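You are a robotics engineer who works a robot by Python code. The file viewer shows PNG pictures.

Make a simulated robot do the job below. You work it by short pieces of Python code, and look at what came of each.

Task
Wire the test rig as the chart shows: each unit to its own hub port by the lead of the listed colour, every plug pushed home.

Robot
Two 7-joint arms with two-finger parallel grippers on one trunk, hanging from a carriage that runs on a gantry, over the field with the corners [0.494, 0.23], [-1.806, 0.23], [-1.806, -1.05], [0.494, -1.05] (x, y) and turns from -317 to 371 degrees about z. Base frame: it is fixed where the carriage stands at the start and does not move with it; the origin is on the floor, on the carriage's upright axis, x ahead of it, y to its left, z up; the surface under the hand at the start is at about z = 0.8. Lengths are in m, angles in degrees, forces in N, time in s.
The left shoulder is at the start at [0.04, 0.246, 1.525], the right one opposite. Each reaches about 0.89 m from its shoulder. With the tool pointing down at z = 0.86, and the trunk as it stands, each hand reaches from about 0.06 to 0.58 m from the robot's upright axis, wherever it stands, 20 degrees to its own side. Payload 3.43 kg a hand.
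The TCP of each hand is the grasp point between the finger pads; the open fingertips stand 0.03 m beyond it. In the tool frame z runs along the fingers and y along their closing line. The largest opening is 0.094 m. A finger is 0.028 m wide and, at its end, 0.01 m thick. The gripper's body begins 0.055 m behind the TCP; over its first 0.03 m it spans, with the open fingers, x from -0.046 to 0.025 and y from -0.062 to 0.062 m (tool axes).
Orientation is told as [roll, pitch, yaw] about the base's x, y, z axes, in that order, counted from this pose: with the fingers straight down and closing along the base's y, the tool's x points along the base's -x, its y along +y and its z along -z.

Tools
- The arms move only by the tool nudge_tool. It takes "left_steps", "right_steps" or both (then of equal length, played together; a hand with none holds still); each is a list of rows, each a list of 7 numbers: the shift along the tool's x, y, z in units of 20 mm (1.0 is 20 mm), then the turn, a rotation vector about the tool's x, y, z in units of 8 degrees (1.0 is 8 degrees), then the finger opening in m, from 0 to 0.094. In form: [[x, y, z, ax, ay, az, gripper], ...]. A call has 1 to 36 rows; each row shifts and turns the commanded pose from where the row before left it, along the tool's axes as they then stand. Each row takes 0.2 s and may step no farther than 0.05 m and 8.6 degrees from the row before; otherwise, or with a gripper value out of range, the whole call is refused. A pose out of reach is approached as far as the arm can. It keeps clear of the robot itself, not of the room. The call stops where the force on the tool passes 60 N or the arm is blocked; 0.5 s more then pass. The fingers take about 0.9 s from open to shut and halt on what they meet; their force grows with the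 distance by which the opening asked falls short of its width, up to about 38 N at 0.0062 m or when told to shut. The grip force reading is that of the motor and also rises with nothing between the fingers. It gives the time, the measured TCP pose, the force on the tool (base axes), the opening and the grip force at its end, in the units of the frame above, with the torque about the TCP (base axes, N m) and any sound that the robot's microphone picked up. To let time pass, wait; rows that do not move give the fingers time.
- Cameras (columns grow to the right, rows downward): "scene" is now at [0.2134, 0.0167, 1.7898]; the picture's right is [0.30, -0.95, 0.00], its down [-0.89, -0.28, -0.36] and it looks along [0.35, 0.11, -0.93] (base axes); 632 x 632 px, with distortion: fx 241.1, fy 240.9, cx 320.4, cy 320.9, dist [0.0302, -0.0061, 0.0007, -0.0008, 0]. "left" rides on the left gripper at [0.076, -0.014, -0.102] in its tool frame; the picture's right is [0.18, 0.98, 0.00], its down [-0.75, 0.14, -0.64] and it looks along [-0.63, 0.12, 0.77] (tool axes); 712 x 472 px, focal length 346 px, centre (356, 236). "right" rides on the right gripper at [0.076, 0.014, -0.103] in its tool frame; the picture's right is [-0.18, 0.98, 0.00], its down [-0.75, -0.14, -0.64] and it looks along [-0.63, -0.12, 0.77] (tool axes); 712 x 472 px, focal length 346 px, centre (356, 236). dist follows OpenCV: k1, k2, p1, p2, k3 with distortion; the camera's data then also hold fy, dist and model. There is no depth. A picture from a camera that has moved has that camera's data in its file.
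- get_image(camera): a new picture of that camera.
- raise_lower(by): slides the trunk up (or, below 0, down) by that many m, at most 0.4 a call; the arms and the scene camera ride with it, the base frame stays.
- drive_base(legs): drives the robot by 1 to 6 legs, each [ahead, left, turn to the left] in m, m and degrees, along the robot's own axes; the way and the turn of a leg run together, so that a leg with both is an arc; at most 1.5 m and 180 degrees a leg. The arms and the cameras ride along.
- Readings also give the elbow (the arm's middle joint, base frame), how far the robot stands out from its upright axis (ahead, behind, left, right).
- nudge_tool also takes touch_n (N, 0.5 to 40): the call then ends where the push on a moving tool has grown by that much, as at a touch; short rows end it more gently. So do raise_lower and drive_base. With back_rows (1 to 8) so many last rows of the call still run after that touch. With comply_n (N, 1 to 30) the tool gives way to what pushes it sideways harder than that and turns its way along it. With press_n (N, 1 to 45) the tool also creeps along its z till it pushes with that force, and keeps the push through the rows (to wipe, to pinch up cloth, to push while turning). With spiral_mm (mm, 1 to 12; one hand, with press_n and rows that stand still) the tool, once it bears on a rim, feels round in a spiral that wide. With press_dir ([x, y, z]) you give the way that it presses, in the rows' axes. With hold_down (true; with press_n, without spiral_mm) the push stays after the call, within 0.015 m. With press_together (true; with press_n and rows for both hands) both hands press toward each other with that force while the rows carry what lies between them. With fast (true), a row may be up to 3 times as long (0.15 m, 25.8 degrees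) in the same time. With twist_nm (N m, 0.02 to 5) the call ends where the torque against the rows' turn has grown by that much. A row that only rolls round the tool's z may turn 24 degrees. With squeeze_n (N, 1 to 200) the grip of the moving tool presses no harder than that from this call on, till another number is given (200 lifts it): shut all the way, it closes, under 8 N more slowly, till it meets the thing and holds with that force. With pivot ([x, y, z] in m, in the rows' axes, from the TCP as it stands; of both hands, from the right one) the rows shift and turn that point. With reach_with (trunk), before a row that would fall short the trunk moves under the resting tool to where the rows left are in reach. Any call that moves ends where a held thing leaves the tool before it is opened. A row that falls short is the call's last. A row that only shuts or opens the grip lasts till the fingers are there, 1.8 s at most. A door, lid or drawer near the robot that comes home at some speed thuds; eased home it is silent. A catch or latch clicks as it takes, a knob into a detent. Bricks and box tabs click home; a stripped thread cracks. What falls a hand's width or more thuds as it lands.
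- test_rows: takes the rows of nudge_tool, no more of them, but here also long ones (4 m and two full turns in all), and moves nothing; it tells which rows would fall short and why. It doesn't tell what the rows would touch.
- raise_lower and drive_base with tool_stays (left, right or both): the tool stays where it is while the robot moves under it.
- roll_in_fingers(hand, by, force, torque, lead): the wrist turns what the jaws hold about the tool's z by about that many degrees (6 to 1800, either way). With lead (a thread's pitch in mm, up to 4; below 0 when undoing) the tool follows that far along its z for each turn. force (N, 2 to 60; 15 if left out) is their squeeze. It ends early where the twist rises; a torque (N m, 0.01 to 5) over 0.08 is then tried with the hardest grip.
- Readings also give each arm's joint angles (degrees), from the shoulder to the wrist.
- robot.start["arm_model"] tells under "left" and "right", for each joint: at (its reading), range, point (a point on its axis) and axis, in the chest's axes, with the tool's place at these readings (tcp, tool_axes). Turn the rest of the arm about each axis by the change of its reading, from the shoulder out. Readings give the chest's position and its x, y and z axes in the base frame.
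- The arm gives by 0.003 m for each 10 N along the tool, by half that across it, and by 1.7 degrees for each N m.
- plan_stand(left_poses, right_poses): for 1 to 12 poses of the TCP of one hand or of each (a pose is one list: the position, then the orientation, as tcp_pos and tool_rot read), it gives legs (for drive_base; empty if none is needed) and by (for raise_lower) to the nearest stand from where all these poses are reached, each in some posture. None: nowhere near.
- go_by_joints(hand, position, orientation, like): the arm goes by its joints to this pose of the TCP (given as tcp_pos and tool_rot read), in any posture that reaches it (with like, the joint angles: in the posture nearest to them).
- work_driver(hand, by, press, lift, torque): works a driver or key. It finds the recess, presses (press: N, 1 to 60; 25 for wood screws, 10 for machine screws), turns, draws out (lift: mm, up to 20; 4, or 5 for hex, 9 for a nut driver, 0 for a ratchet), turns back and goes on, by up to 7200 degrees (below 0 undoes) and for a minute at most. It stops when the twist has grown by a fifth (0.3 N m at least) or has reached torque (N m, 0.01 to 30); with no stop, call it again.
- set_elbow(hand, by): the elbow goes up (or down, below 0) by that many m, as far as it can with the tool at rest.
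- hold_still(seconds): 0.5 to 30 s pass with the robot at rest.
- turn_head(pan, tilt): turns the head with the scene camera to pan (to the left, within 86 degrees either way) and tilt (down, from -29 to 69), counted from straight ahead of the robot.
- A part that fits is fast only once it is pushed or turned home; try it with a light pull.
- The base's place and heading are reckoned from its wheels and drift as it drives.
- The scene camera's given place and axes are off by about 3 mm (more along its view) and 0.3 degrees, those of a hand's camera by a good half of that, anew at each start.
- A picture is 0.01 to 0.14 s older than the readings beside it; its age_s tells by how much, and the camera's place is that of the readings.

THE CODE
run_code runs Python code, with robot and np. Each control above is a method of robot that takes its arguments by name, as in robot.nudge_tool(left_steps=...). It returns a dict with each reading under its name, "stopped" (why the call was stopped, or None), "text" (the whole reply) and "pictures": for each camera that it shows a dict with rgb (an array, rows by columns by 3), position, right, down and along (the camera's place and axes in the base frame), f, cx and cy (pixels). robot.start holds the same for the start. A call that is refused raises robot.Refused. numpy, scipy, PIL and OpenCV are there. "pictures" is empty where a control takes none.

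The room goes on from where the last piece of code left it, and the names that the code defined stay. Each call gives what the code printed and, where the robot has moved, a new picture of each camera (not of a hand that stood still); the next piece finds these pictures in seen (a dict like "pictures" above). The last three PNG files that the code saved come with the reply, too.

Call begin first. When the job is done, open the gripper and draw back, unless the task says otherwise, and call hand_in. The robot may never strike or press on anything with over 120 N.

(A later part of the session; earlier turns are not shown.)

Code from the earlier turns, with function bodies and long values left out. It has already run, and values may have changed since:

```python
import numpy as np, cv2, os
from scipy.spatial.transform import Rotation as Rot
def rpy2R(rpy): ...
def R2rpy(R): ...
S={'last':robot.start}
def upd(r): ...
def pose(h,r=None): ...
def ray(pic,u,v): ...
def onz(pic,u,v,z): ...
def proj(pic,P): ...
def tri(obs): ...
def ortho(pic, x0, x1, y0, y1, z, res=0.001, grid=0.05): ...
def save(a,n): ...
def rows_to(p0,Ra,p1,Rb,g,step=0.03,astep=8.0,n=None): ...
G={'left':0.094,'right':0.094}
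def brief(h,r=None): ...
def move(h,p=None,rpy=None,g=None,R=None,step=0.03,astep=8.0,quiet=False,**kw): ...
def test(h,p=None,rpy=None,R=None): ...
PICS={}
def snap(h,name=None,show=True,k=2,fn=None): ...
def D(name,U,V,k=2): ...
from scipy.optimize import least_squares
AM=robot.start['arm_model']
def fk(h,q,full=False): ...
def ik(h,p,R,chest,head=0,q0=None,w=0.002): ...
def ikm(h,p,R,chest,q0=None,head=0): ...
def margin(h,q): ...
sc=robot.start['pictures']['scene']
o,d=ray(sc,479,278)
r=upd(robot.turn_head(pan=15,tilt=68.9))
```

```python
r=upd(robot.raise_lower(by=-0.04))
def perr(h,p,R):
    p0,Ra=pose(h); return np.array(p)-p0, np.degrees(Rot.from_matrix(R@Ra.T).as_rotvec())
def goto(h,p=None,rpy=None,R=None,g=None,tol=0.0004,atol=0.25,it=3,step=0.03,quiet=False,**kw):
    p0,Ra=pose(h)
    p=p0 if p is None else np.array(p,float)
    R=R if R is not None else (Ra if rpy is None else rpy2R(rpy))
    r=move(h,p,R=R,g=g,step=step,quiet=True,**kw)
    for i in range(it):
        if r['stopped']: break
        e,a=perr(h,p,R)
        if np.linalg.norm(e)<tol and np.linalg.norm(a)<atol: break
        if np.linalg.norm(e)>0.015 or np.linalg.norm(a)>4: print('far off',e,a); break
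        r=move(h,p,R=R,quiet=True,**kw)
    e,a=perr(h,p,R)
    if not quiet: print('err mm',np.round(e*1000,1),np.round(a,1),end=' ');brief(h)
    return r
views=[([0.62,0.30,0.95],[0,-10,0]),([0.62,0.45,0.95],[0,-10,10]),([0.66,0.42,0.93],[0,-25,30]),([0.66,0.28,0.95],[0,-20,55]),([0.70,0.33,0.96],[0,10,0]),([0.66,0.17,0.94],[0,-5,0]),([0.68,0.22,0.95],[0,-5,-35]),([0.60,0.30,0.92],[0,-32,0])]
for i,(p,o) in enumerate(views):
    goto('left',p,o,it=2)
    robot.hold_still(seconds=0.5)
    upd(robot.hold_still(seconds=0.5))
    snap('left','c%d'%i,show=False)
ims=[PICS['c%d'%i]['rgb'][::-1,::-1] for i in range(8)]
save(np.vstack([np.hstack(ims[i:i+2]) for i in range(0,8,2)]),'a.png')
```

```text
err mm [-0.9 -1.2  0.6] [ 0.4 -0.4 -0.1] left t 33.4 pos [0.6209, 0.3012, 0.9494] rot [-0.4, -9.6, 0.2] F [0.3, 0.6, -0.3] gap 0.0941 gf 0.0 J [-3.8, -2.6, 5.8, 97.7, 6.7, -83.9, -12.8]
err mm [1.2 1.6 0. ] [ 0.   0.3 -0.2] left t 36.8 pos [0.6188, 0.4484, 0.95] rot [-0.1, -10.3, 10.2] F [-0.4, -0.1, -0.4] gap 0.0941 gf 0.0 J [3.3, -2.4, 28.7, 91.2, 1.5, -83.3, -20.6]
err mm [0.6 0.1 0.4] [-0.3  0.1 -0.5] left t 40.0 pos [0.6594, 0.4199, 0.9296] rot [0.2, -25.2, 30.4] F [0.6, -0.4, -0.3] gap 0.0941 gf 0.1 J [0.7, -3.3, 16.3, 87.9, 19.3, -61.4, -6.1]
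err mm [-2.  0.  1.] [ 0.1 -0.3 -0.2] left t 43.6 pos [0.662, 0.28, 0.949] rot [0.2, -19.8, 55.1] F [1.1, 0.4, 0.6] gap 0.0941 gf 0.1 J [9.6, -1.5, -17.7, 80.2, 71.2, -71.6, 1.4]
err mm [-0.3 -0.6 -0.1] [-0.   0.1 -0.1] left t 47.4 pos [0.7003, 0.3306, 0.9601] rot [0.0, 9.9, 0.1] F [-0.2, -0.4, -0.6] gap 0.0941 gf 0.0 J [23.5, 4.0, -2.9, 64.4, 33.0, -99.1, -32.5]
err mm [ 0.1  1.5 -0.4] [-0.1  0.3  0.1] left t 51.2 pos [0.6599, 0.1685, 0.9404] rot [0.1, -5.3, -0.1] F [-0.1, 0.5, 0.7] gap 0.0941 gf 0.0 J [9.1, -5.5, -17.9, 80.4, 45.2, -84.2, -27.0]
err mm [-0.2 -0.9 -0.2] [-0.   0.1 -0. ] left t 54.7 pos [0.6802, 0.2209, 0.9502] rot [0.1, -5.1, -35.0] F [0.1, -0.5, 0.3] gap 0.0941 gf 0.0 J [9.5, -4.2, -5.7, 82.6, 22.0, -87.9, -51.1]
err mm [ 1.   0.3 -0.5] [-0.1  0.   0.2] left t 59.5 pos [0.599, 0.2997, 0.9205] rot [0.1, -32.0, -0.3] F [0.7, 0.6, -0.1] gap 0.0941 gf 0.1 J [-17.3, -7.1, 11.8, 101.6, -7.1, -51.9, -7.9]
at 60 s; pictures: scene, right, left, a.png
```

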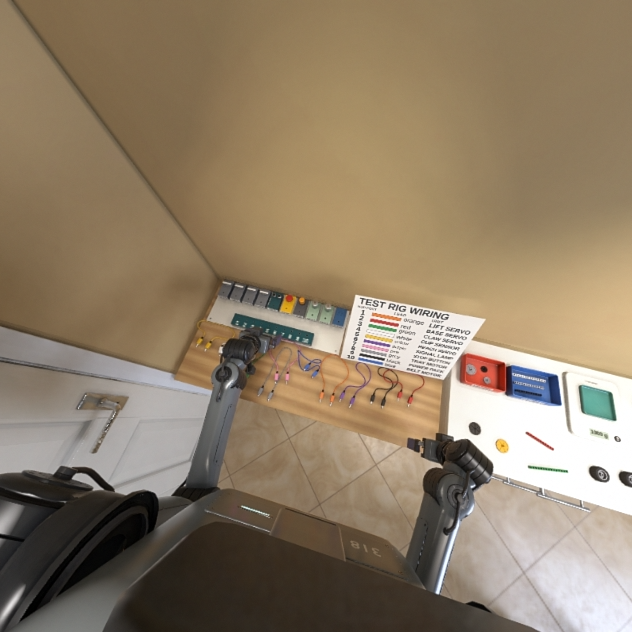

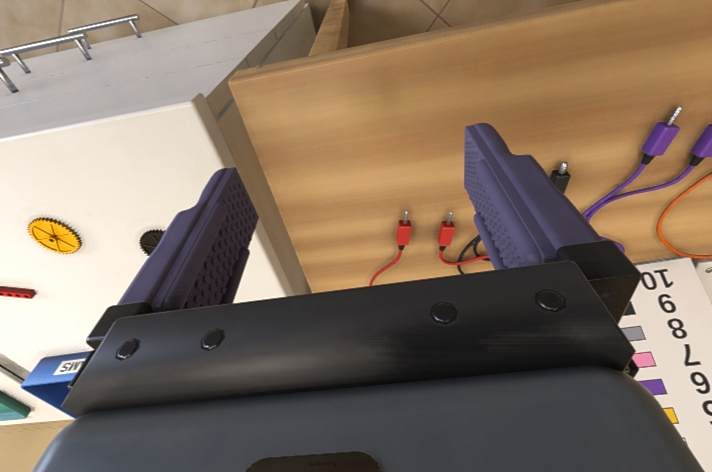

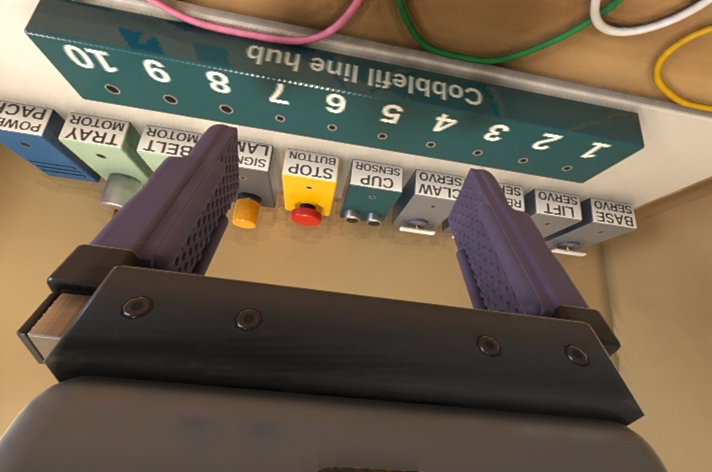

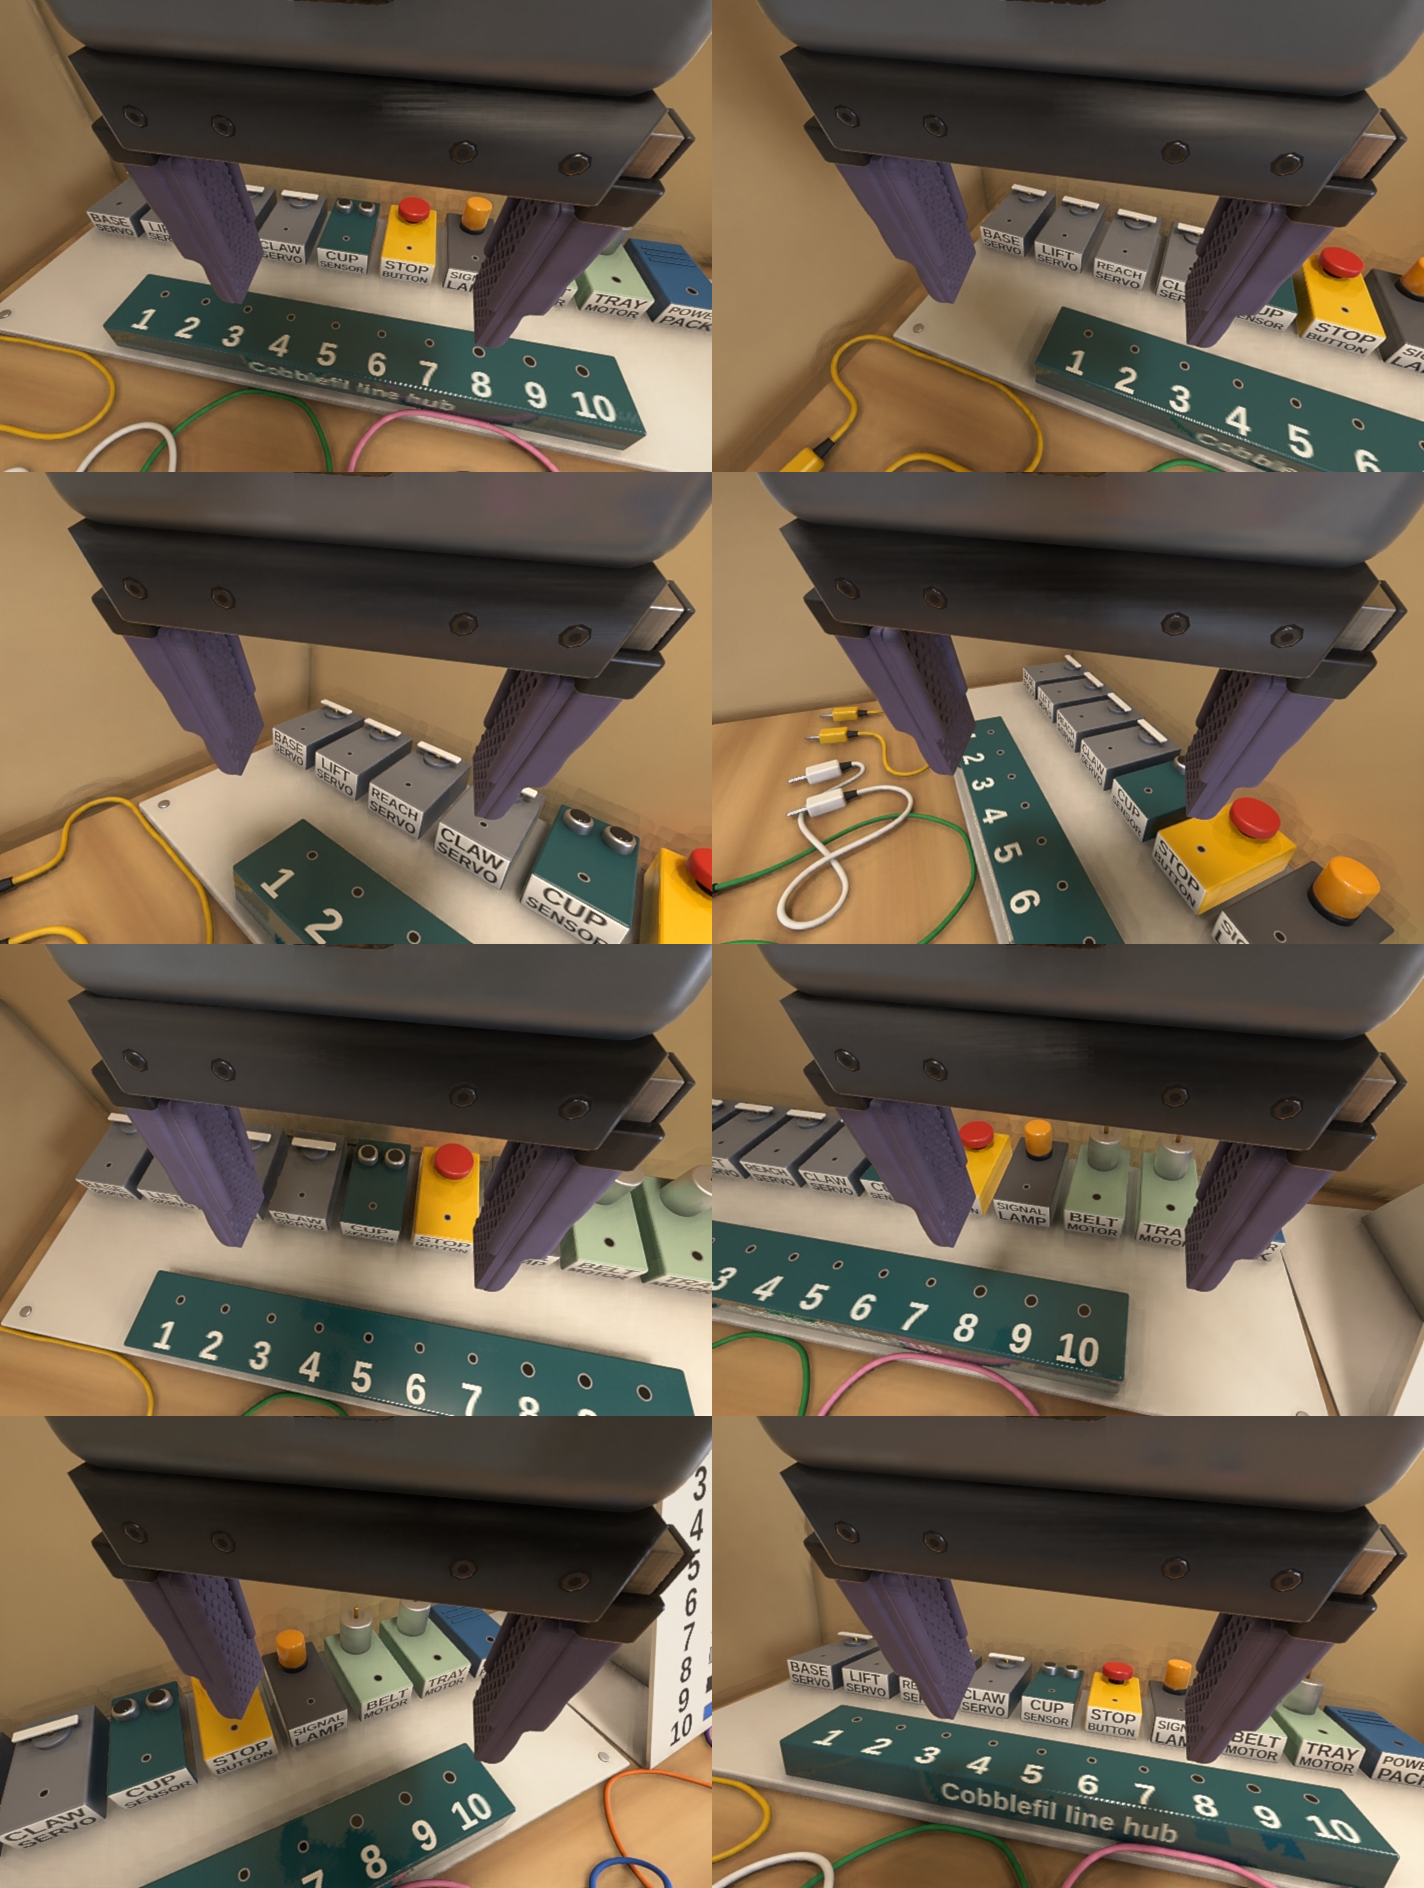

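```python
UN=['BASE','LIFT','REACH','CLAW','CUP','STOP','LAMP','BELT','TRAY','POWER']
SOCK={}
for i in range(10):
    SOCK['h%d'%(i+1)]=np.array([0.6655,0.4485-0.032*i,0.8357]);SOCK[UN[i]]=np.array([0.7555,0.555-0.0556*i,0.8357])
BIG={'h8','h9','h10','BELT','TRAY','POWER'}
def projc(pic,P):  # pixel-index coordinates for sampling
    return proj(pic,P)-0.5
def patch(pic,c,half=0.012,res=0.0002):
    n=int(half/res);a=np.arange(-n,n+1)*res
    X,Y=np.meshgrid(c[0]-a,c[1]-a,indexing='ij')
    uv=projc(pic,np.stack([X.ravel(),Y.ravel(),np.full(X.size,c[2])],1)).reshape(*X.shape,2).astype(np.float32)
    return cv2.remap(pic['rgb'],uv[...,0],uv[...,1],cv2.INTER_CUBIC),uv
rows=[]
for i in range(8):
    rows.append(np.hstack([patch(PICS['c%d'%i],SOCK[k],0.012,0.0003)[0] for k in ['h1','h2','h3','h4','h5','h6','h7','h8','h9','h10','BASE','LIFT','CLAW','STOP','BELT','TRAY','POWER']]))
save(np.vstack(rows),'a.png')
```

```text
at 60 s; pictures: a.png
```

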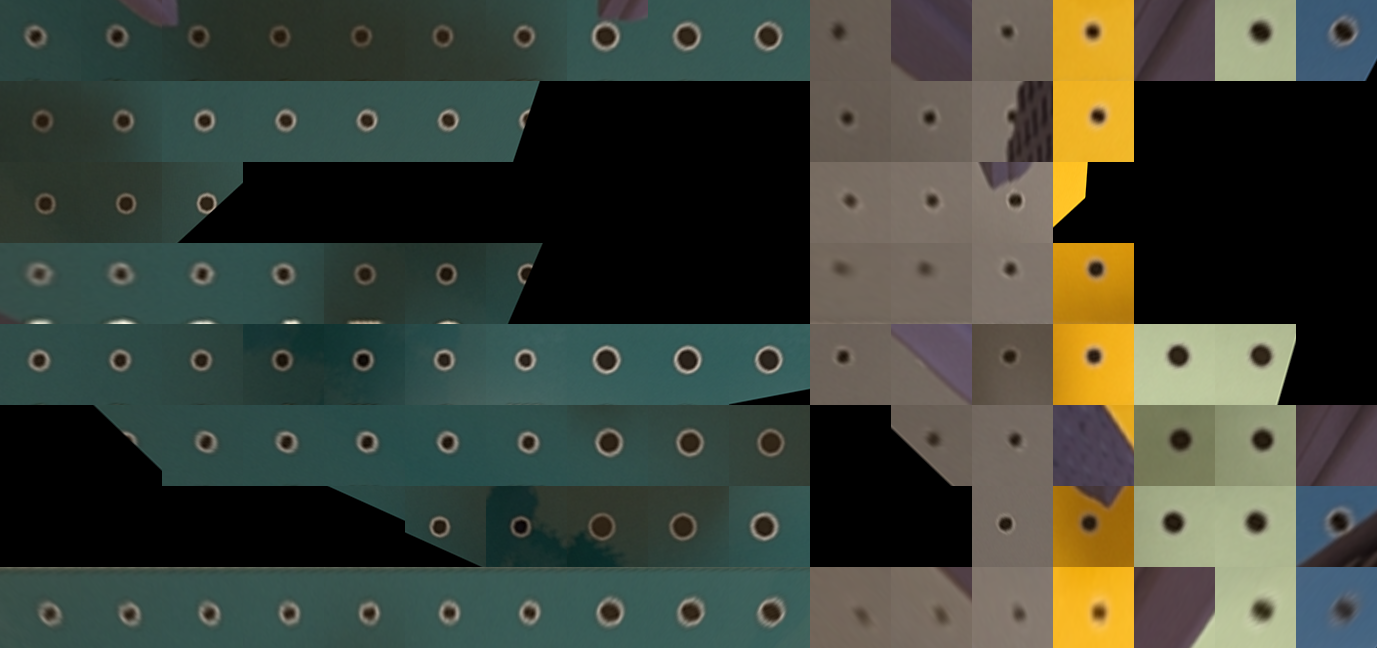

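```python
def gmask_left():
    m=np.zeros((472,712),np.uint8)
    poly=np.array([(0,472),(0,340),(40,245),(85,238),(150,160),(205,118),(243,120),(245,200),(215,270),(455,298),(440,210),(465,163),(500,167),(540,215),(590,300),(630,315),(712,440),(712,472)])
    cv2.fillPoly(m,[poly],1);return m
GM=gmask_left()
def detect(pic,k,half=0.009,res=0.00015,mask=GM,c=None,thr=0.6):
    c=SOCK[k] if c is None else c
    if (c-pic['position'])@pic['along']<0.03: return None
    u,v=proj(pic,c)[0]
    if not(8<u<704 and 8<v<464): return None
    if mask is not None and mask[int(v),int(u)]: return None
    pa,uv=patch(pic,c,half,res)
    g=pa[...,0].astype(np.float32) if k.startswith('h') or k in('CUP','POWER') else pa.astype(np.float32).mean(2)
    r1,r2=(0.0031,0.0041) if k in BIG else (0.0020,0.0030)
    n=int((r2+0.001)/res);a=np.arange(-n,n+1)*res;rr=np.hypot(*np.meshgrid(a,a))
    bg=0.3 if (k.startswith('h') or k in('CUP','POWER','LAMP')) else 0.9
    T=np.where(rr<r1,0.0,np.where(rr<r2,1.0,bg)).astype(np.float32);T=cv2.GaussianBlur(T,(0,0),0.0005/res)
    M=cv2.matchTemplate(g,T,cv2.TM_CCOEFF_NORMED)
    i,j=np.unravel_index(M.argmax(),M.shape)
    if M[i,j]<thr or i in(0,M.shape[0]-1) or j in (0,M.shape[1]-1): return None
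    di=0.5*(M[i-1,j]-M[i+1,j])/(M[i-1,j]-2*M[i,j]+M[i+1,j]);dj=0.5*(M[i,j-1]-M[i,j+1])/(M[i,j-1]-2*M[i,j]+M[i,j+1])
    N=int(half/res)
    P=np.array([c[0]-(i+di+n-N)*res,c[1]-(j+dj+n-N)*res,c[2]])
    return proj(pic,P)[0],M[i,j]
OBS=[]
for i in range(8):
    for k in SOCK:
        d=detect(PICS['c%d'%i],k,thr=0.75)
        if d: OBS.append((i,k,d[0],d[1]))
print(len(OBS))
def camR(pic):
    M=np.array([pic['right'],pic['down'],pic['along']]).T;U,_,Vt=np.linalg.svd(M);return U@Vt
def withpose(pic,p,Rm):
    q=dict(pic);q['position']=p;q['right'],q['down'],q['along']=Rm.T;return q
def corr(pic,he,dv=np.zeros(6)):
    Rm=camR(pic);p=pic['position']+Rm@he[:3]+dv[:3]
    Rm=Rot.from_rotvec(dv[3:]).as_matrix()@Rm@Rot.from_rotvec(he[3:6]).as_matrix()
    return withpose(pic,p,Rm)
keys=list(SOCK)
def rig(x):
    o={}
    Rz=Rot.from_rotvec([0,0,x[3]]).as_matrix()
    for i in range(10):
        o['h%d'%(i+1)]=x[:3]+Rz@np.array([0,-x[4]*(i-4.5),0])
        o[UN[i]]=x[:3]+Rz@np.array([x[5],x[6]-x[7]*(i-4.5),x[8]])
    return o
def res(x):
    he=x[9:15];sk=rig(x);out=[]
    cs=[corr(PICS['c%d'%i],he,x[15+6*i:21+6*i]) for i in range(8)]
    for i,k,uv,s in OBS: out+=list((proj(cs[i],sk[k])[0]-uv)/0.15)
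    out+=list(he[:3]/0.002)+list(he[3:]/0.003)
    for i in range(8): out+=list(x[15+6*i:18+6*i]/0.0005)+list(x[18+6*i:21+6*i]/0.002)
    return np.array(out)
x0=np.r_[0.667,0.305,0.8357,0,0.032,0.09,0,0.0556,0,np.zeros(6+48)]
s=least_squares(res,x0,loss='soft_l1',x_scale=0.001)
print('rig',np.round(s.x[:9],5));print('he',np.round(s.x[9:12]*1000,2),np.round(np.degrees(s.x[12:15]),2))
for i in range(8): print(np.round(s.x[15+6*i:18+6*i]*1000,2),np.round(np.degrees(s.x[18+6*i:21+6*i]),2))
rr=res(s.x)[:2*len(OBS)]*0.15;print('rms',rr.std(),np.abs(rr).max())
cov=np.linalg.inv(s.jac.T@s.jac);print(np.round(np.sqrt(np.diag(cov))[:15]*1000,2))
```

```text
101
rig [6.6732e-01 3.0598e-01 8.3427e-01 2.5300e-03 3.1940e-02 9.0830e-02
 1.0000e-05 5.5890e-02 3.0000e-05]
he [ 0.8  -0.19  2.73] [ 0.    0.14 -0.03]
[-0.27 -0.54 -0.56] [-0.09  0.01 -0.01]
[ 0.19 -0.03 -0.08] [ 0.02 -0.03 -0.01]
[0.66 0.3  0.05] [ 0.    0.01 -0.04]
[-0.19 -0.1  -0.7 ] [-0.02  0.08  0.03]
[-0.02 -0.16  0.43] [-0.07  0.08  0.01]
[-0.17  0.44  0.6 ] [-0.   -0.01  0.11]
[ 0.14 -0.44  0.  ] [-0.01 -0.01 -0.01]
[-0.12  0.59  0.1 ] [ 0.13 -0.11  0.08]
rms 0.040127521311489826 0.19639793522347307
[0.55 0.56 0.97 1.89 0.08 0.26 0.04 0.15 0.17 0.55 0.86 0.85 1.52 1.61
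 1.44]
at 60 s; pictures: none, as the robot has not moved
```

```python
def res2(x):
    y=x.copy();y[4:9]=[0.032,0.091,0,0.056,0];return np.r_[res(y),(x[4:9]-y[4:9])*1000]
s=least_squares(res2,s.x,loss='soft_l1',x_scale=0.001)
RIGX=s.x[:9].copy();RIGX[4:9]=[0.032,0.091,0,0.056,0];HE={'left':s.x[9:15].copy(),'right':np.zeros(6)}
print(np.round(RIGX,5),np.round(HE['left']*1000,2),(res2(s.x)[:2*len(OBS)]*0.15).std())
SOCK=rig(RIGX)
print({k:np.round(v,4).tolist() for k,v in SOCK.items()})
goto('left',[0.50,0.20,0.93],[0,0,-15],g=0.02,it=1)
print(test('right',[0.44,-0.08,1.03],[0,-62,72]))
goto('right',[0.44,-0.08,1.03],[0,-62,72],it=1)
snap('right','g1');snap('left','g1l',show=False);
```

```text
[0.66735 0.30596 0.83427 0.00251 0.032   0.091   0.      0.056   0.     ] [ 0.8   0.05  2.39  0.33  2.5  -0.47] 0.040263690549709005
{'h1': [0.667, 0.45, 0.8343], 'BASE': [0.7577, 0.5582, 0.8343], 'h2': [0.6671, 0.418, 0.8343], 'LIFT': [0.7579, 0.5022, 0.8343], 'h3': [0.6671, 0.386, 0.8343], 'REACH': [0.758, 0.4462, 0.8343], 'h4': [0.6672, 0.354, 0.8343], 'CLAW': [0.7581, 0.3902, 0.8343], 'h5': [0.6673, 0.322, 0.8343], 'CUP': [0.7583, 0.3342, 0.8343], 'h6': [0.6674, 0.29, 0.8343], 'STOP': [0.7584, 0.2782, 0.8343], 'h7': [0.6675, 0.258, 0.8343], 'LAMP': [0.7586, 0.2222, 0.8343], 'h8': [0.6676, 0.226, 0.8343], 'BELT': [0.7587, 0.1662, 0.8343], 'h9': [0.6676, 0.194, 0.8343], 'TRAY': [0.7588, 0.1102, 0.8343], 'h10': [0.6677, 0.162, 0.8343], 'POWER': [0.759, 0.0542, 0.8343]}
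err mm [-0.5 -0.5  0.5] [ 0.4 -0.3  0.4] left t 62.5 pos [0.5005, 0.2005, 0.9295] rot [-0.5, 0.2, -15.4] F [0.0, 0.1, 1.4] gap 0.0198 gf 0.1 J [-17.2, 4.1, -14.4, 107.6, 7.6, -90.1, -8.3]
right hand would fall short: row 2, 3, 4, 5, 6, 7, 8, 9, 10, 11, 12 (row 2: the arm would meet the robot's body; short by 0.02 m and 8.0 degrees; another posture of the arm reaches the last pose; with reach_with the robot looks for a place from which the rows are in reach)
far off [0.0442 0.2001 0.0649] [ 35.84200453 -48.43968904  58.89855975]
err mm [ 44.2 200.1  64.9] [ 35.8 -48.4  58.9] right t 64.5 pos [0.3958, -0.2801, 0.9651] rot [2.7, -4.7, 5.7] F [0.4, 0.2, -1.3] gap 0.094 gf 0.0 J [-30.0, -10.8, 5.8, 123.9, 67.8, -87.4, -84.1]
at 65 s; pictures: scene, right, left, g1.png
```

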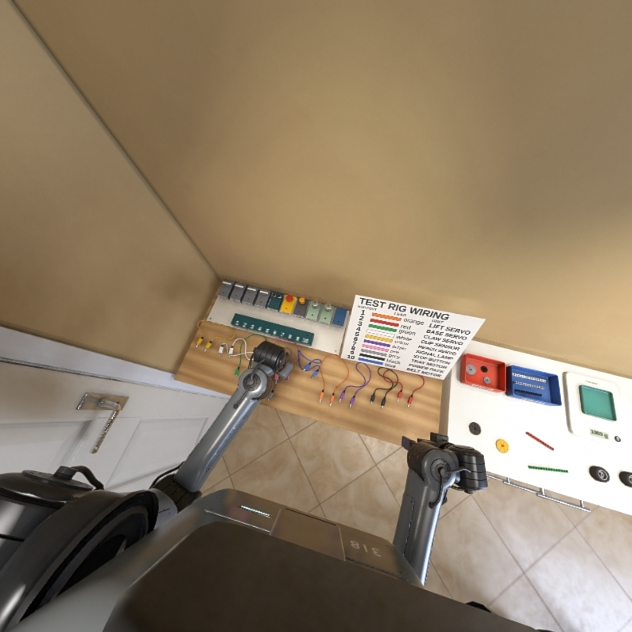

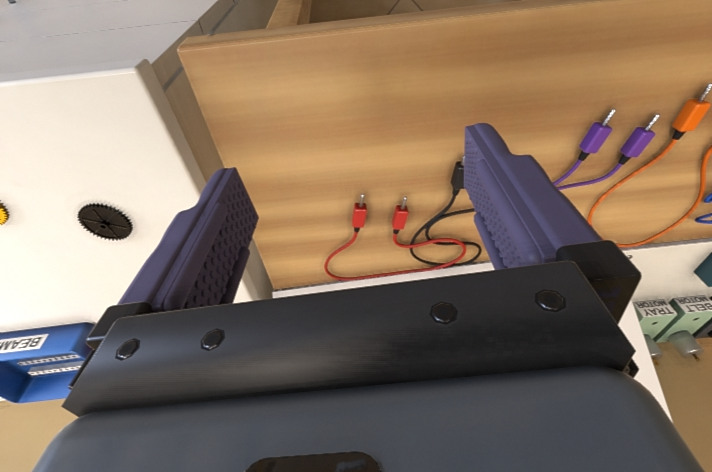

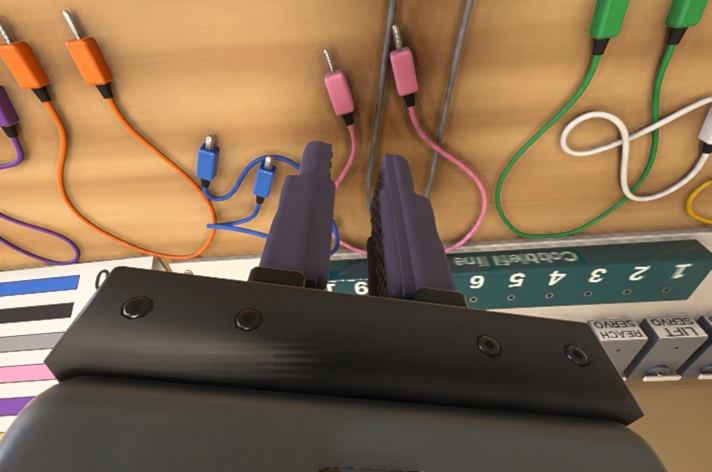

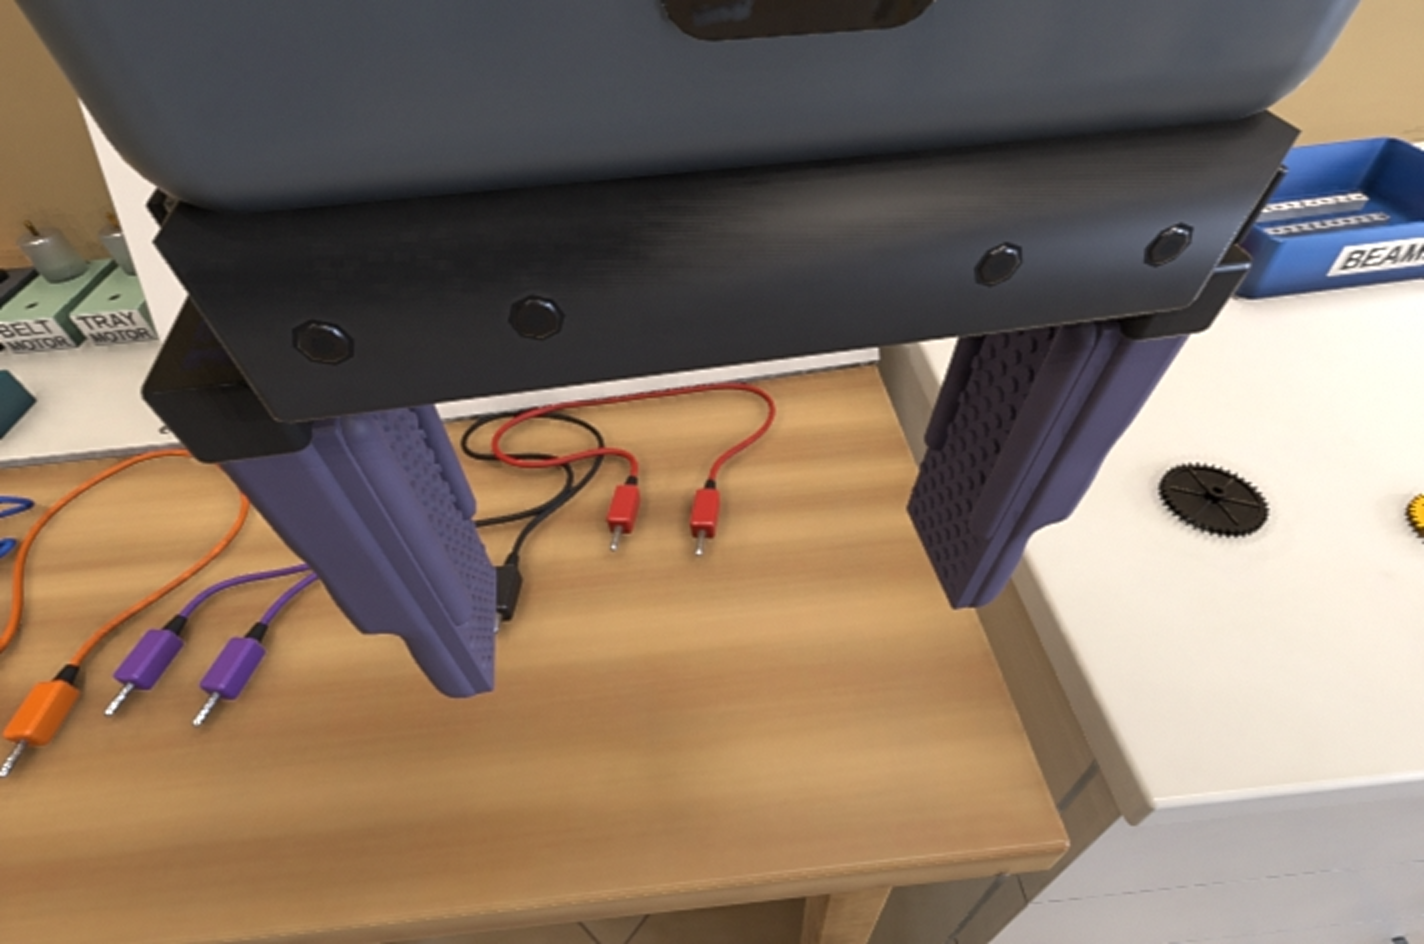

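```python
class Short(Exception): pass
def move(h,p=None,rpy=None,g=None,R=None,step=0.03,astep=8.0,quiet=False,check=True,**kw):
    p0,Ra=pose(h)
    p1=p0 if p is None else np.array(p,float)
    Rb=R if R is not None else (Ra if rpy is None else rpy2R(rpy))
    gg=G[h] if g is None else g
    rows=rows_to(p0,Ra,p1,Rb,gg,step,astep)
    if check and (np.linalg.norm(p1-p0)>0.02 or len(rows)>1) and len(rows)<=36:
        t=robot.test_rows(**{h+'_steps':rows})['text']
        if 'every row is in reach' not in t: raise Short(t)
    G[h]=gg
    for i in range(0,len(rows),36):
        r=upd(robot.nudge_tool(**{h+'_steps':rows[i:i+36]},**kw))
        if r['stopped']: break
    if not quiet: brief(h)
    return r
print(S['last']['text'])
move('right',[0.46,-0.28,1.0],[0,0,0])
r=upd(robot.set_elbow(hand='right',by=0.06));brief('right');print(r['right_elbow'])
print(test('right',[0.46,-0.08,1.03],[0,-62,72]))
```

```text
time_s: 64.5
left_tcp_pos: [0.5005, 0.2009, 0.9293]
left_tool_rot: [-0.4, 0.0, -15.4]
left_wrist_force: [0.1, -0.5, 0.2]
left_moment: [-0.02, -0.02, 0.01]
left_finger_gap: 0.0198
left_finger_force: 0.0
left_joint angles: [-17.3, 4.2, -14.5, 107.6, 7.7, -89.9, -8.2]
left_elbow: [0.1526, 0.2853, 1.1499]
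right_tcp_pos: [0.3958, -0.2801, 0.9651]
right_tool_rot: [2.7, -4.7, 5.7]
right_wrist_force: [0.4, 0.2, -1.3]
right_moment: [-0.03, 0.04, 0.04]
right_finger_gap: 0.094
right_finger_force: 0.0
right_joint angles: [-30.0, -10.8, 5.8, 123.9, 67.8, -87.4, -84.1]
right_elbow: [0.0816, -0.1693, 1.1764]
right hand out of reach, approached as far as the arm can: row 2 (row 2: the arm would meet the robot's body; short by 0.02 m and 8.0 degrees)
right joints allow a turn about the tool's z of: [260.0, 0.0]
trunk travel left (down, up): [-0.637, 0.144]
robot x, y, heading: [0.179, 0.0196, 0.2]
stands out: [0.367, 0.168, 0.323, 0.368]
chest position: [0.1826, 0.0197, 1.484]
chest axes: [[1.0, 0.0049, 0.0], [-0.0049, 1.0, 0.0002], [0.0, -0.0002, 1.0]]
head pan, tilt: [15.1, 68.8]
stops so far: 1
Traceback (most recent call last):
  File "code20", line 19, in <module>
    move('right',[0.46,-0.28,1.0],[0,0,0])
    ~~~~^^^^^^^^^^^^^^^^^^^^^^^^^^^^^^^^^^
  File "code20", line 11, in move
    if 'every row is in reach' not in t: raise Short(t)
                                         ^^^^^^^^^^^^^^
Short: right hand would fall short: row 3 (row 3: the arm would meet the robot's body; short by 0.006 m and 1.0 degrees; another posture of the arm reaches the last pose; with reach_with the robot looks for a place from which the rows are in reach)
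at 65 s; pictures: scene
```

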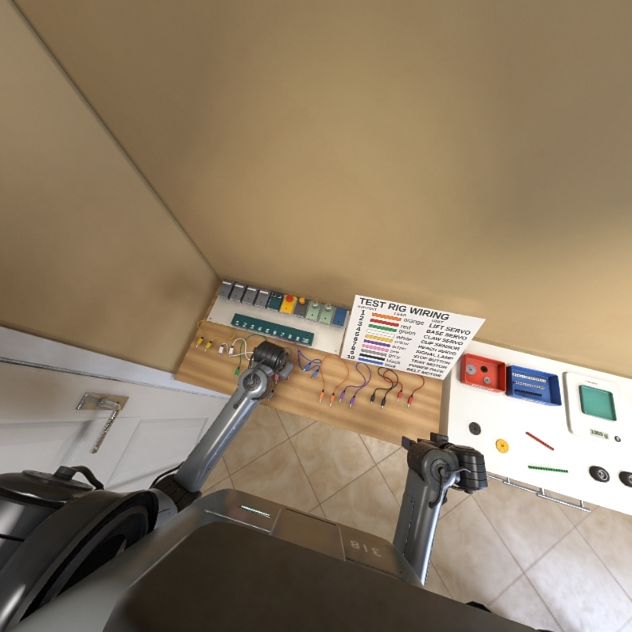

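```python
try:
    r=upd(robot.go_by_joints(hand='right',position=[0.45,-0.28,1.0],orientation=[0,0,0],like=[-20,18,-15,122,-20,-95,30]));brief('right');print(r['right_elbow'])
except robot.Refused as e:
    print(e)
    r=upd(robot.set_elbow(hand='right',by=-0.03));brief('right');print(r['right_elbow'])
print(test('right',[0.46,-0.08,1.03],[0,-62,72]))
```

```text
right t 67.1 pos [0.4493, -0.2802, 1.0014] rot [0.2, -0.1, 0.0] F [-0.4, 0.4, -0.2] gap 0.094 gf 0.0 J [-25.3, -11.6, 18.2, 125.8, -14.9, -98.4, -6.3]
[0.1064, -0.1673, 1.1705]
right hand would fall short: row 3, 4, 5, 6, 7, 8, 9, 10, 11, 12 (row 3: the arm would meet the robot's body; short by 0.004 m and 2.0 degrees; another posture of the arm reaches the last pose; with reach_with the robot looks for a place from which the rows are in reach)
at 67 s; pictures: scene, right
```

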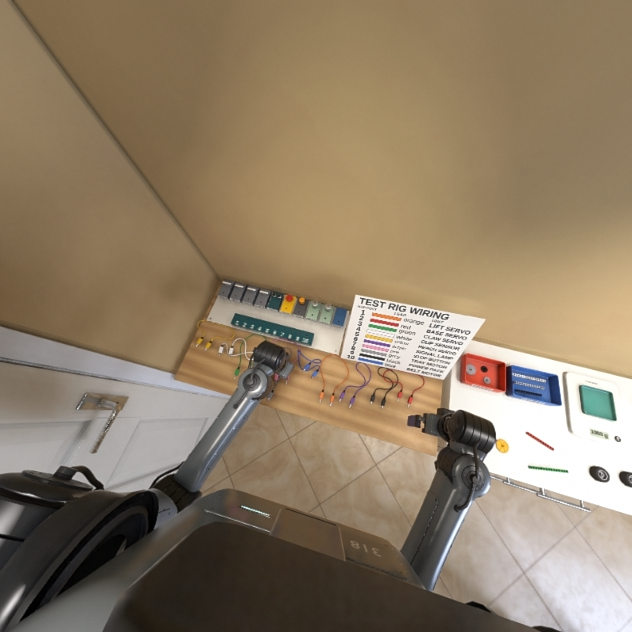

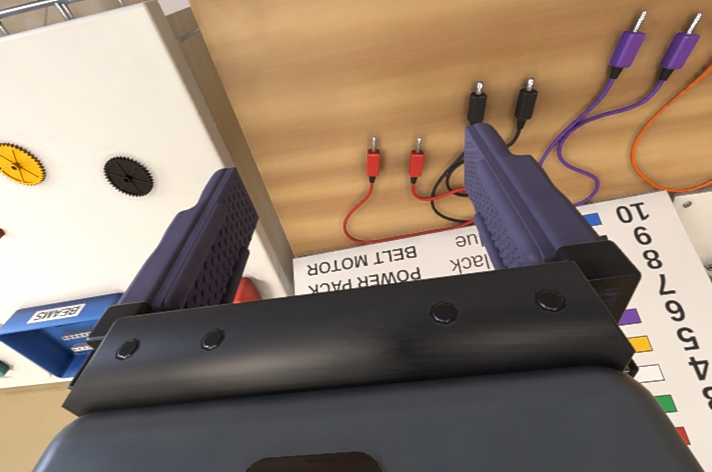

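```python
r=upd(robot.set_elbow(hand='right',by=0.04));brief('right');print(r['right_elbow']);print([l for l in r['text'].split('\n') if 'elbow' in l])
print(test('right',[0.46,-0.08,1.03],[0,-62,72]))
```

```text
right t 67.5 pos [0.4493, -0.2802, 1.0014] rot [0.2, -0.1, 0.0] F [0.4, 0.2, 0.3] gap 0.094 gf 0.1 J [-25.3, -11.6, 18.2, 125.8, -14.8, -98.4, -6.4]
[0.1064, -0.1673, 1.1705]
['left_elbow: [0.1526, 0.2853, 1.1499]', 'right_elbow: [0.1064, -0.1673, 1.1705]']
right hand would fall short: row 3, 4, 5, 6, 7, 8, 9, 10, 11, 12 (row 3: the arm would meet the robot's body; short by 0.004 m and 2.0 degrees; another posture of the arm reaches the last pose; with reach_with the robot looks for a place from which the rows are in reach)
at 68 s; pictures: scene
```

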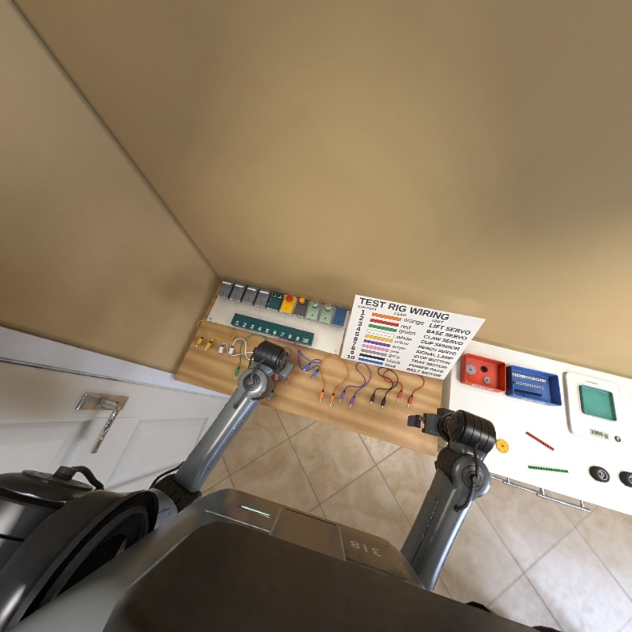

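```python
r=upd(robot.set_elbow(hand='right',by=-0.05));brief('right');print(r['right_elbow'])
move('right',[0.50,-0.36,0.98],[0,0,0]);print(S['last']['right_elbow'])
r=upd(robot.set_elbow(hand='right',by=0.04));brief('right');print(r['right_elbow'])
print(test('right',[0.46,-0.08,1.03],[0,-62,72]))
```

```text
right t 68.0 pos [0.4493, -0.2802, 1.0014] rot [0.2, -0.1, 0.0] F [-0.6, -0.1, -0.5] gap 0.094 gf 0.0 J [-25.3, -11.6, 18.2, 125.8, -14.8, -98.4, -6.4]
[0.1064, -0.1673, 1.1705]
right t 69.3 pos [0.5005, -0.3614, 0.9776] rot [0.3, 0.0, 0.0] F [0.4, 0.4, -0.7] gap 0.094 gf 0.0 J [-11.0, -9.1, 30.6, 112.1, -13.4, -98.3, -18.2]
[0.1853, -0.1863, 1.1481]
right t 71.4 pos [0.5009, -0.3616, 0.9772] rot [-0.2, 0.1, 0.1] F [0.5, -0.2, 0.5] gap 0.094 gf 0.0 J [-10.2, 19.6, -6.8, 105.1, 82.8, -107.7, -71.7]
[0.1999, -0.3355, 1.1647]
right hand would fall short: row 5, 6, 7, 8, 9, 10, 11, 12 (row 5: the arm would meet the robot's body; short by 0.022 m and 7.0 degrees; another posture of the arm reaches the last pose; with reach_with the robot looks for a place from which the rows are in reach)
at 71 s; pictures: scene, right
```

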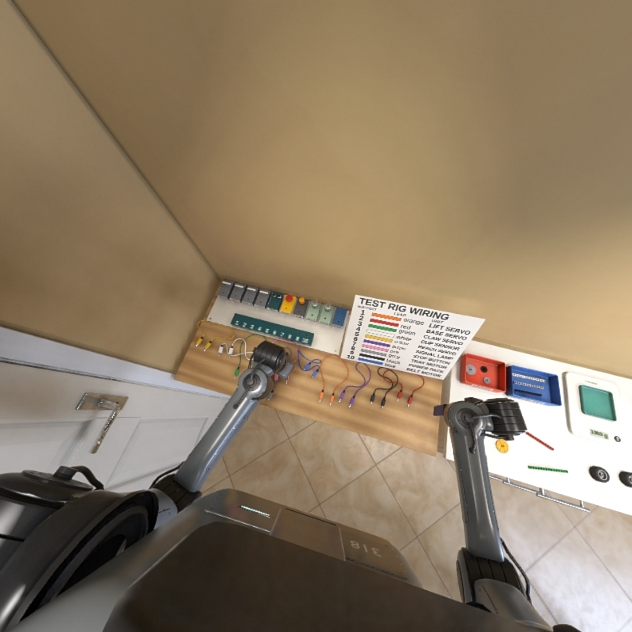

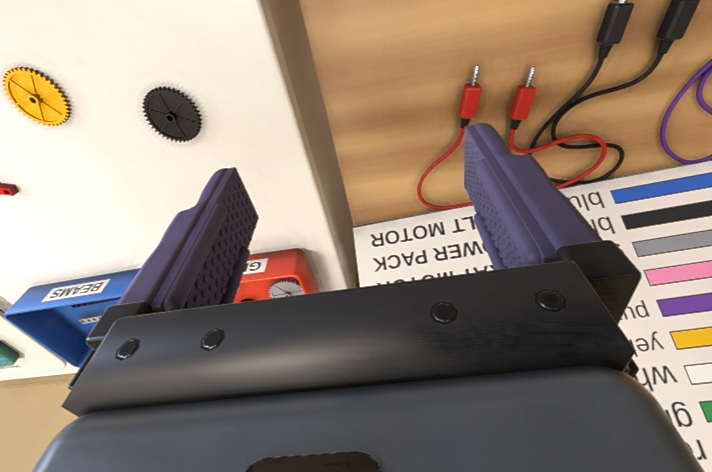

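```python
def chest(): return np.array(S['last']['chest position'])
def ikall(h,p,R,n=12,seed=0):
    rng=np.random.default_rng(seed);rg=np.array(AM[h]['range']);out=[]
    for i in range(n):
        q0=np.array([10,15,0,80,0,-70,0.])+rng.uniform(-1,1,7)*[25,15,70,30,70,35,120]
        q,e,P=ik(h,p,R,chest(),0.25,q0=q0)
        if e<0.01 and not any(np.abs(q-o[0]).max()<15 for o in out): out.append((q,margin(h,q),P[3]))
    return sorted(out,key=lambda o:-o[1])
for o in ikall('right',[0.5,-0.08,1.03],rpy2R([0,-62,72])): print(np.round(o[0]),round(o[1]),np.round(o[2],2))
```

```text
[-16.  39. -20. 113. -45.  -3.  16.] 31 [ 0.18 -0.43  1.22]
[ -8.  50. -35. 114. -31.   1.  22.] 30 [ 0.22 -0.47  1.25]
[  5.  58. -56. 115. -17.   3.  29.] 29 [ 0.26 -0.5   1.28]
at 71 s; pictures: none, as the robot has not moved
```

```python
def joints(h,p,rpy,like):
    r=upd(robot.go_by_joints(hand=h,position=[float(x) for x in p],orientation=[float(x) for x in rpy],like=[float(x) for x in like]));brief(h);return r
move('right',[0.50,-0.25,1.0],[0,0,0])
try:
    joints('right',[0.5,-0.08,1.03],[0,-62,72],[-16,39,-20,113,-45,-3,16])
    snap('right','g1',k=1.5)
except robot.Refused as e: print(e)
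```

```text
right t 74.0 pos [0.4995, -0.2502, 1.0003] rot [0.1, 0.0, 0.1] F [0.4, 0.5, -0.8] gap 0.094 gf 0.0 J [-19.5, 3.0, -0.6, 120.0, 14.4, -100.7, -12.3]
right t 76.8 pos [0.4999, -0.08, 1.0305] rot [0.3, -62.1, 71.7] F [0.2, -0.5, -0.8] gap 0.094 gf 0.1 J [-16.2, 38.2, -18.6, 113.2, -46.0, -2.9, 16.1]
at 77 s; pictures: scene, right, g1.png
```

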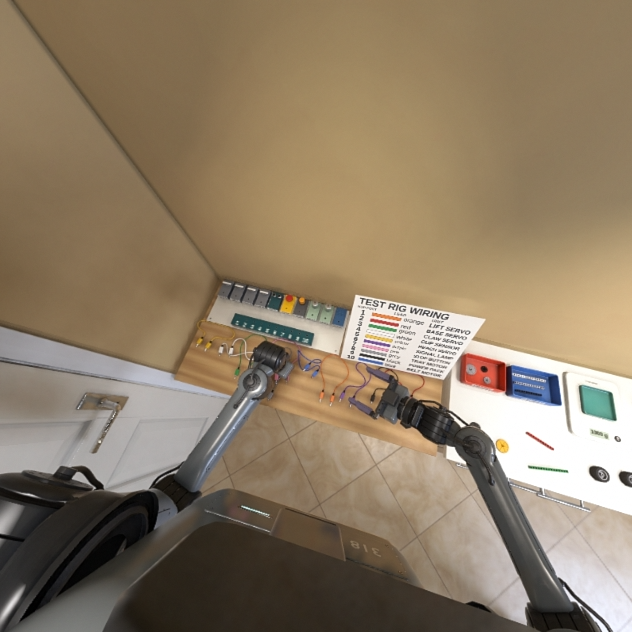

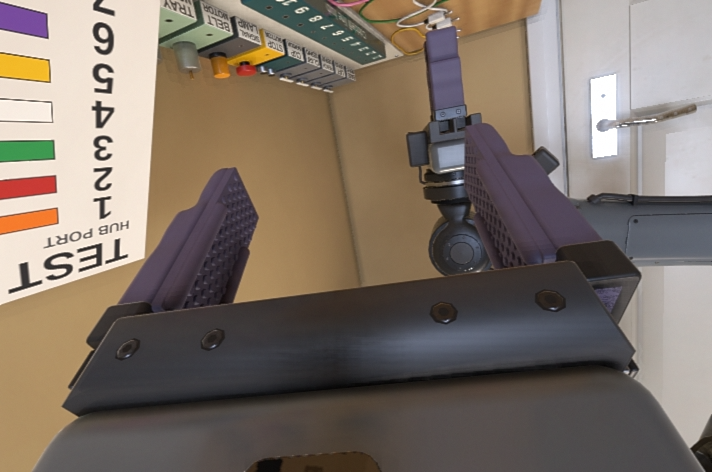

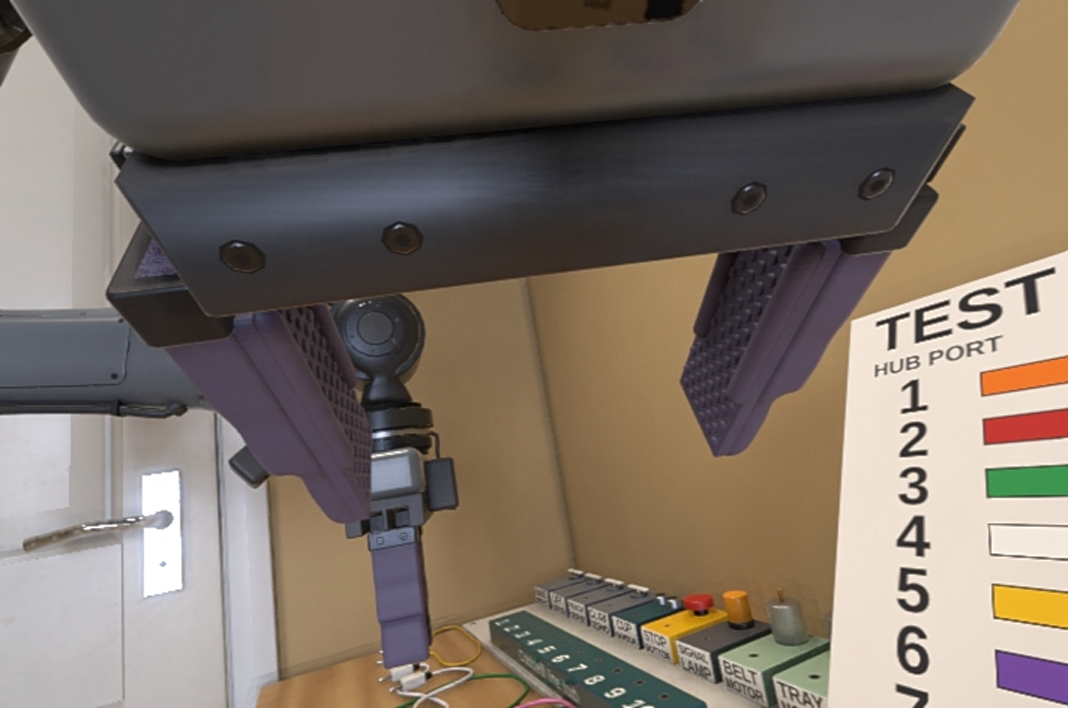

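```python
move('right',[0.46,-0.06,1.03],[0,-62,80])
move('left',[0.50,0.20,0.93],[0,0,-3])
p=snap('right','g2',show=False)
def toolplane(pic,tp,TR,xr=(-0.08,0.13),zr=(-0.24,0.07),y=0,res=0.0004,grid=0.02):
    xs=np.arange(xr[1],xr[0],-res);zs=np.arange(zr[0],zr[1],res)
    Z,X=np.meshgrid(zs,xs,indexing='ij')
    P=tp+np.stack([X.ravel(),np.full(X.size,y),Z.ravel()],1)@TR.T
    uv=projc(pic,P).reshape(*X.shape,2).astype(np.float32)
    o=cv2.remap(pic['rgb'],uv[...,0],uv[...,1],cv2.INTER_CUBIC)
    for x in np.arange(np.ceil(xr[0]/grid)*grid,xr[1],grid):
        j=int(round((xr[1]-x)/res));o[::4,min(j,o.shape[1]-1)]=(255,255,0);cv2.putText(o,'%d'%round(x*1000),(j-10,12),0,0.4,(255,0,0),1)
    for z in np.arange(np.ceil(zr[0]/grid)*grid,zr[1],grid):
        i=int(round((z-zr[0])/res));o[min(i,o.shape[0]-1),::4]=(255,255,0);cv2.putText(o,'%d'%round(z*1000),(2,i+4),0,0.4,(255,0,0),1)
    return o
tp,TR=pose('left')
save(toolplane(p,tp,TR,y=-0.015),'a.png')
```

```text
right t 77.6 pos [0.4596, -0.0591, 1.0275] rot [-0.2, -61.8, 80.3] F [0.7, -0.6, -0.3] gap 0.094 gf 0.1 J [-15.8, 39.1, -22.5, 114.5, -49.1, -2.9, 13.0]
left t 78.5 pos [0.5009, 0.1982, 0.9297] rot [0.2, 0.3, -2.7] F [0.2, 0.2, -0.7] gap 0.0198 gf 0.0 J [-16.6, 5.4, -17.1, 107.4, 13.7, -90.2, 1.2]
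at 78 s; pictures: scene, right, left, a.png
```

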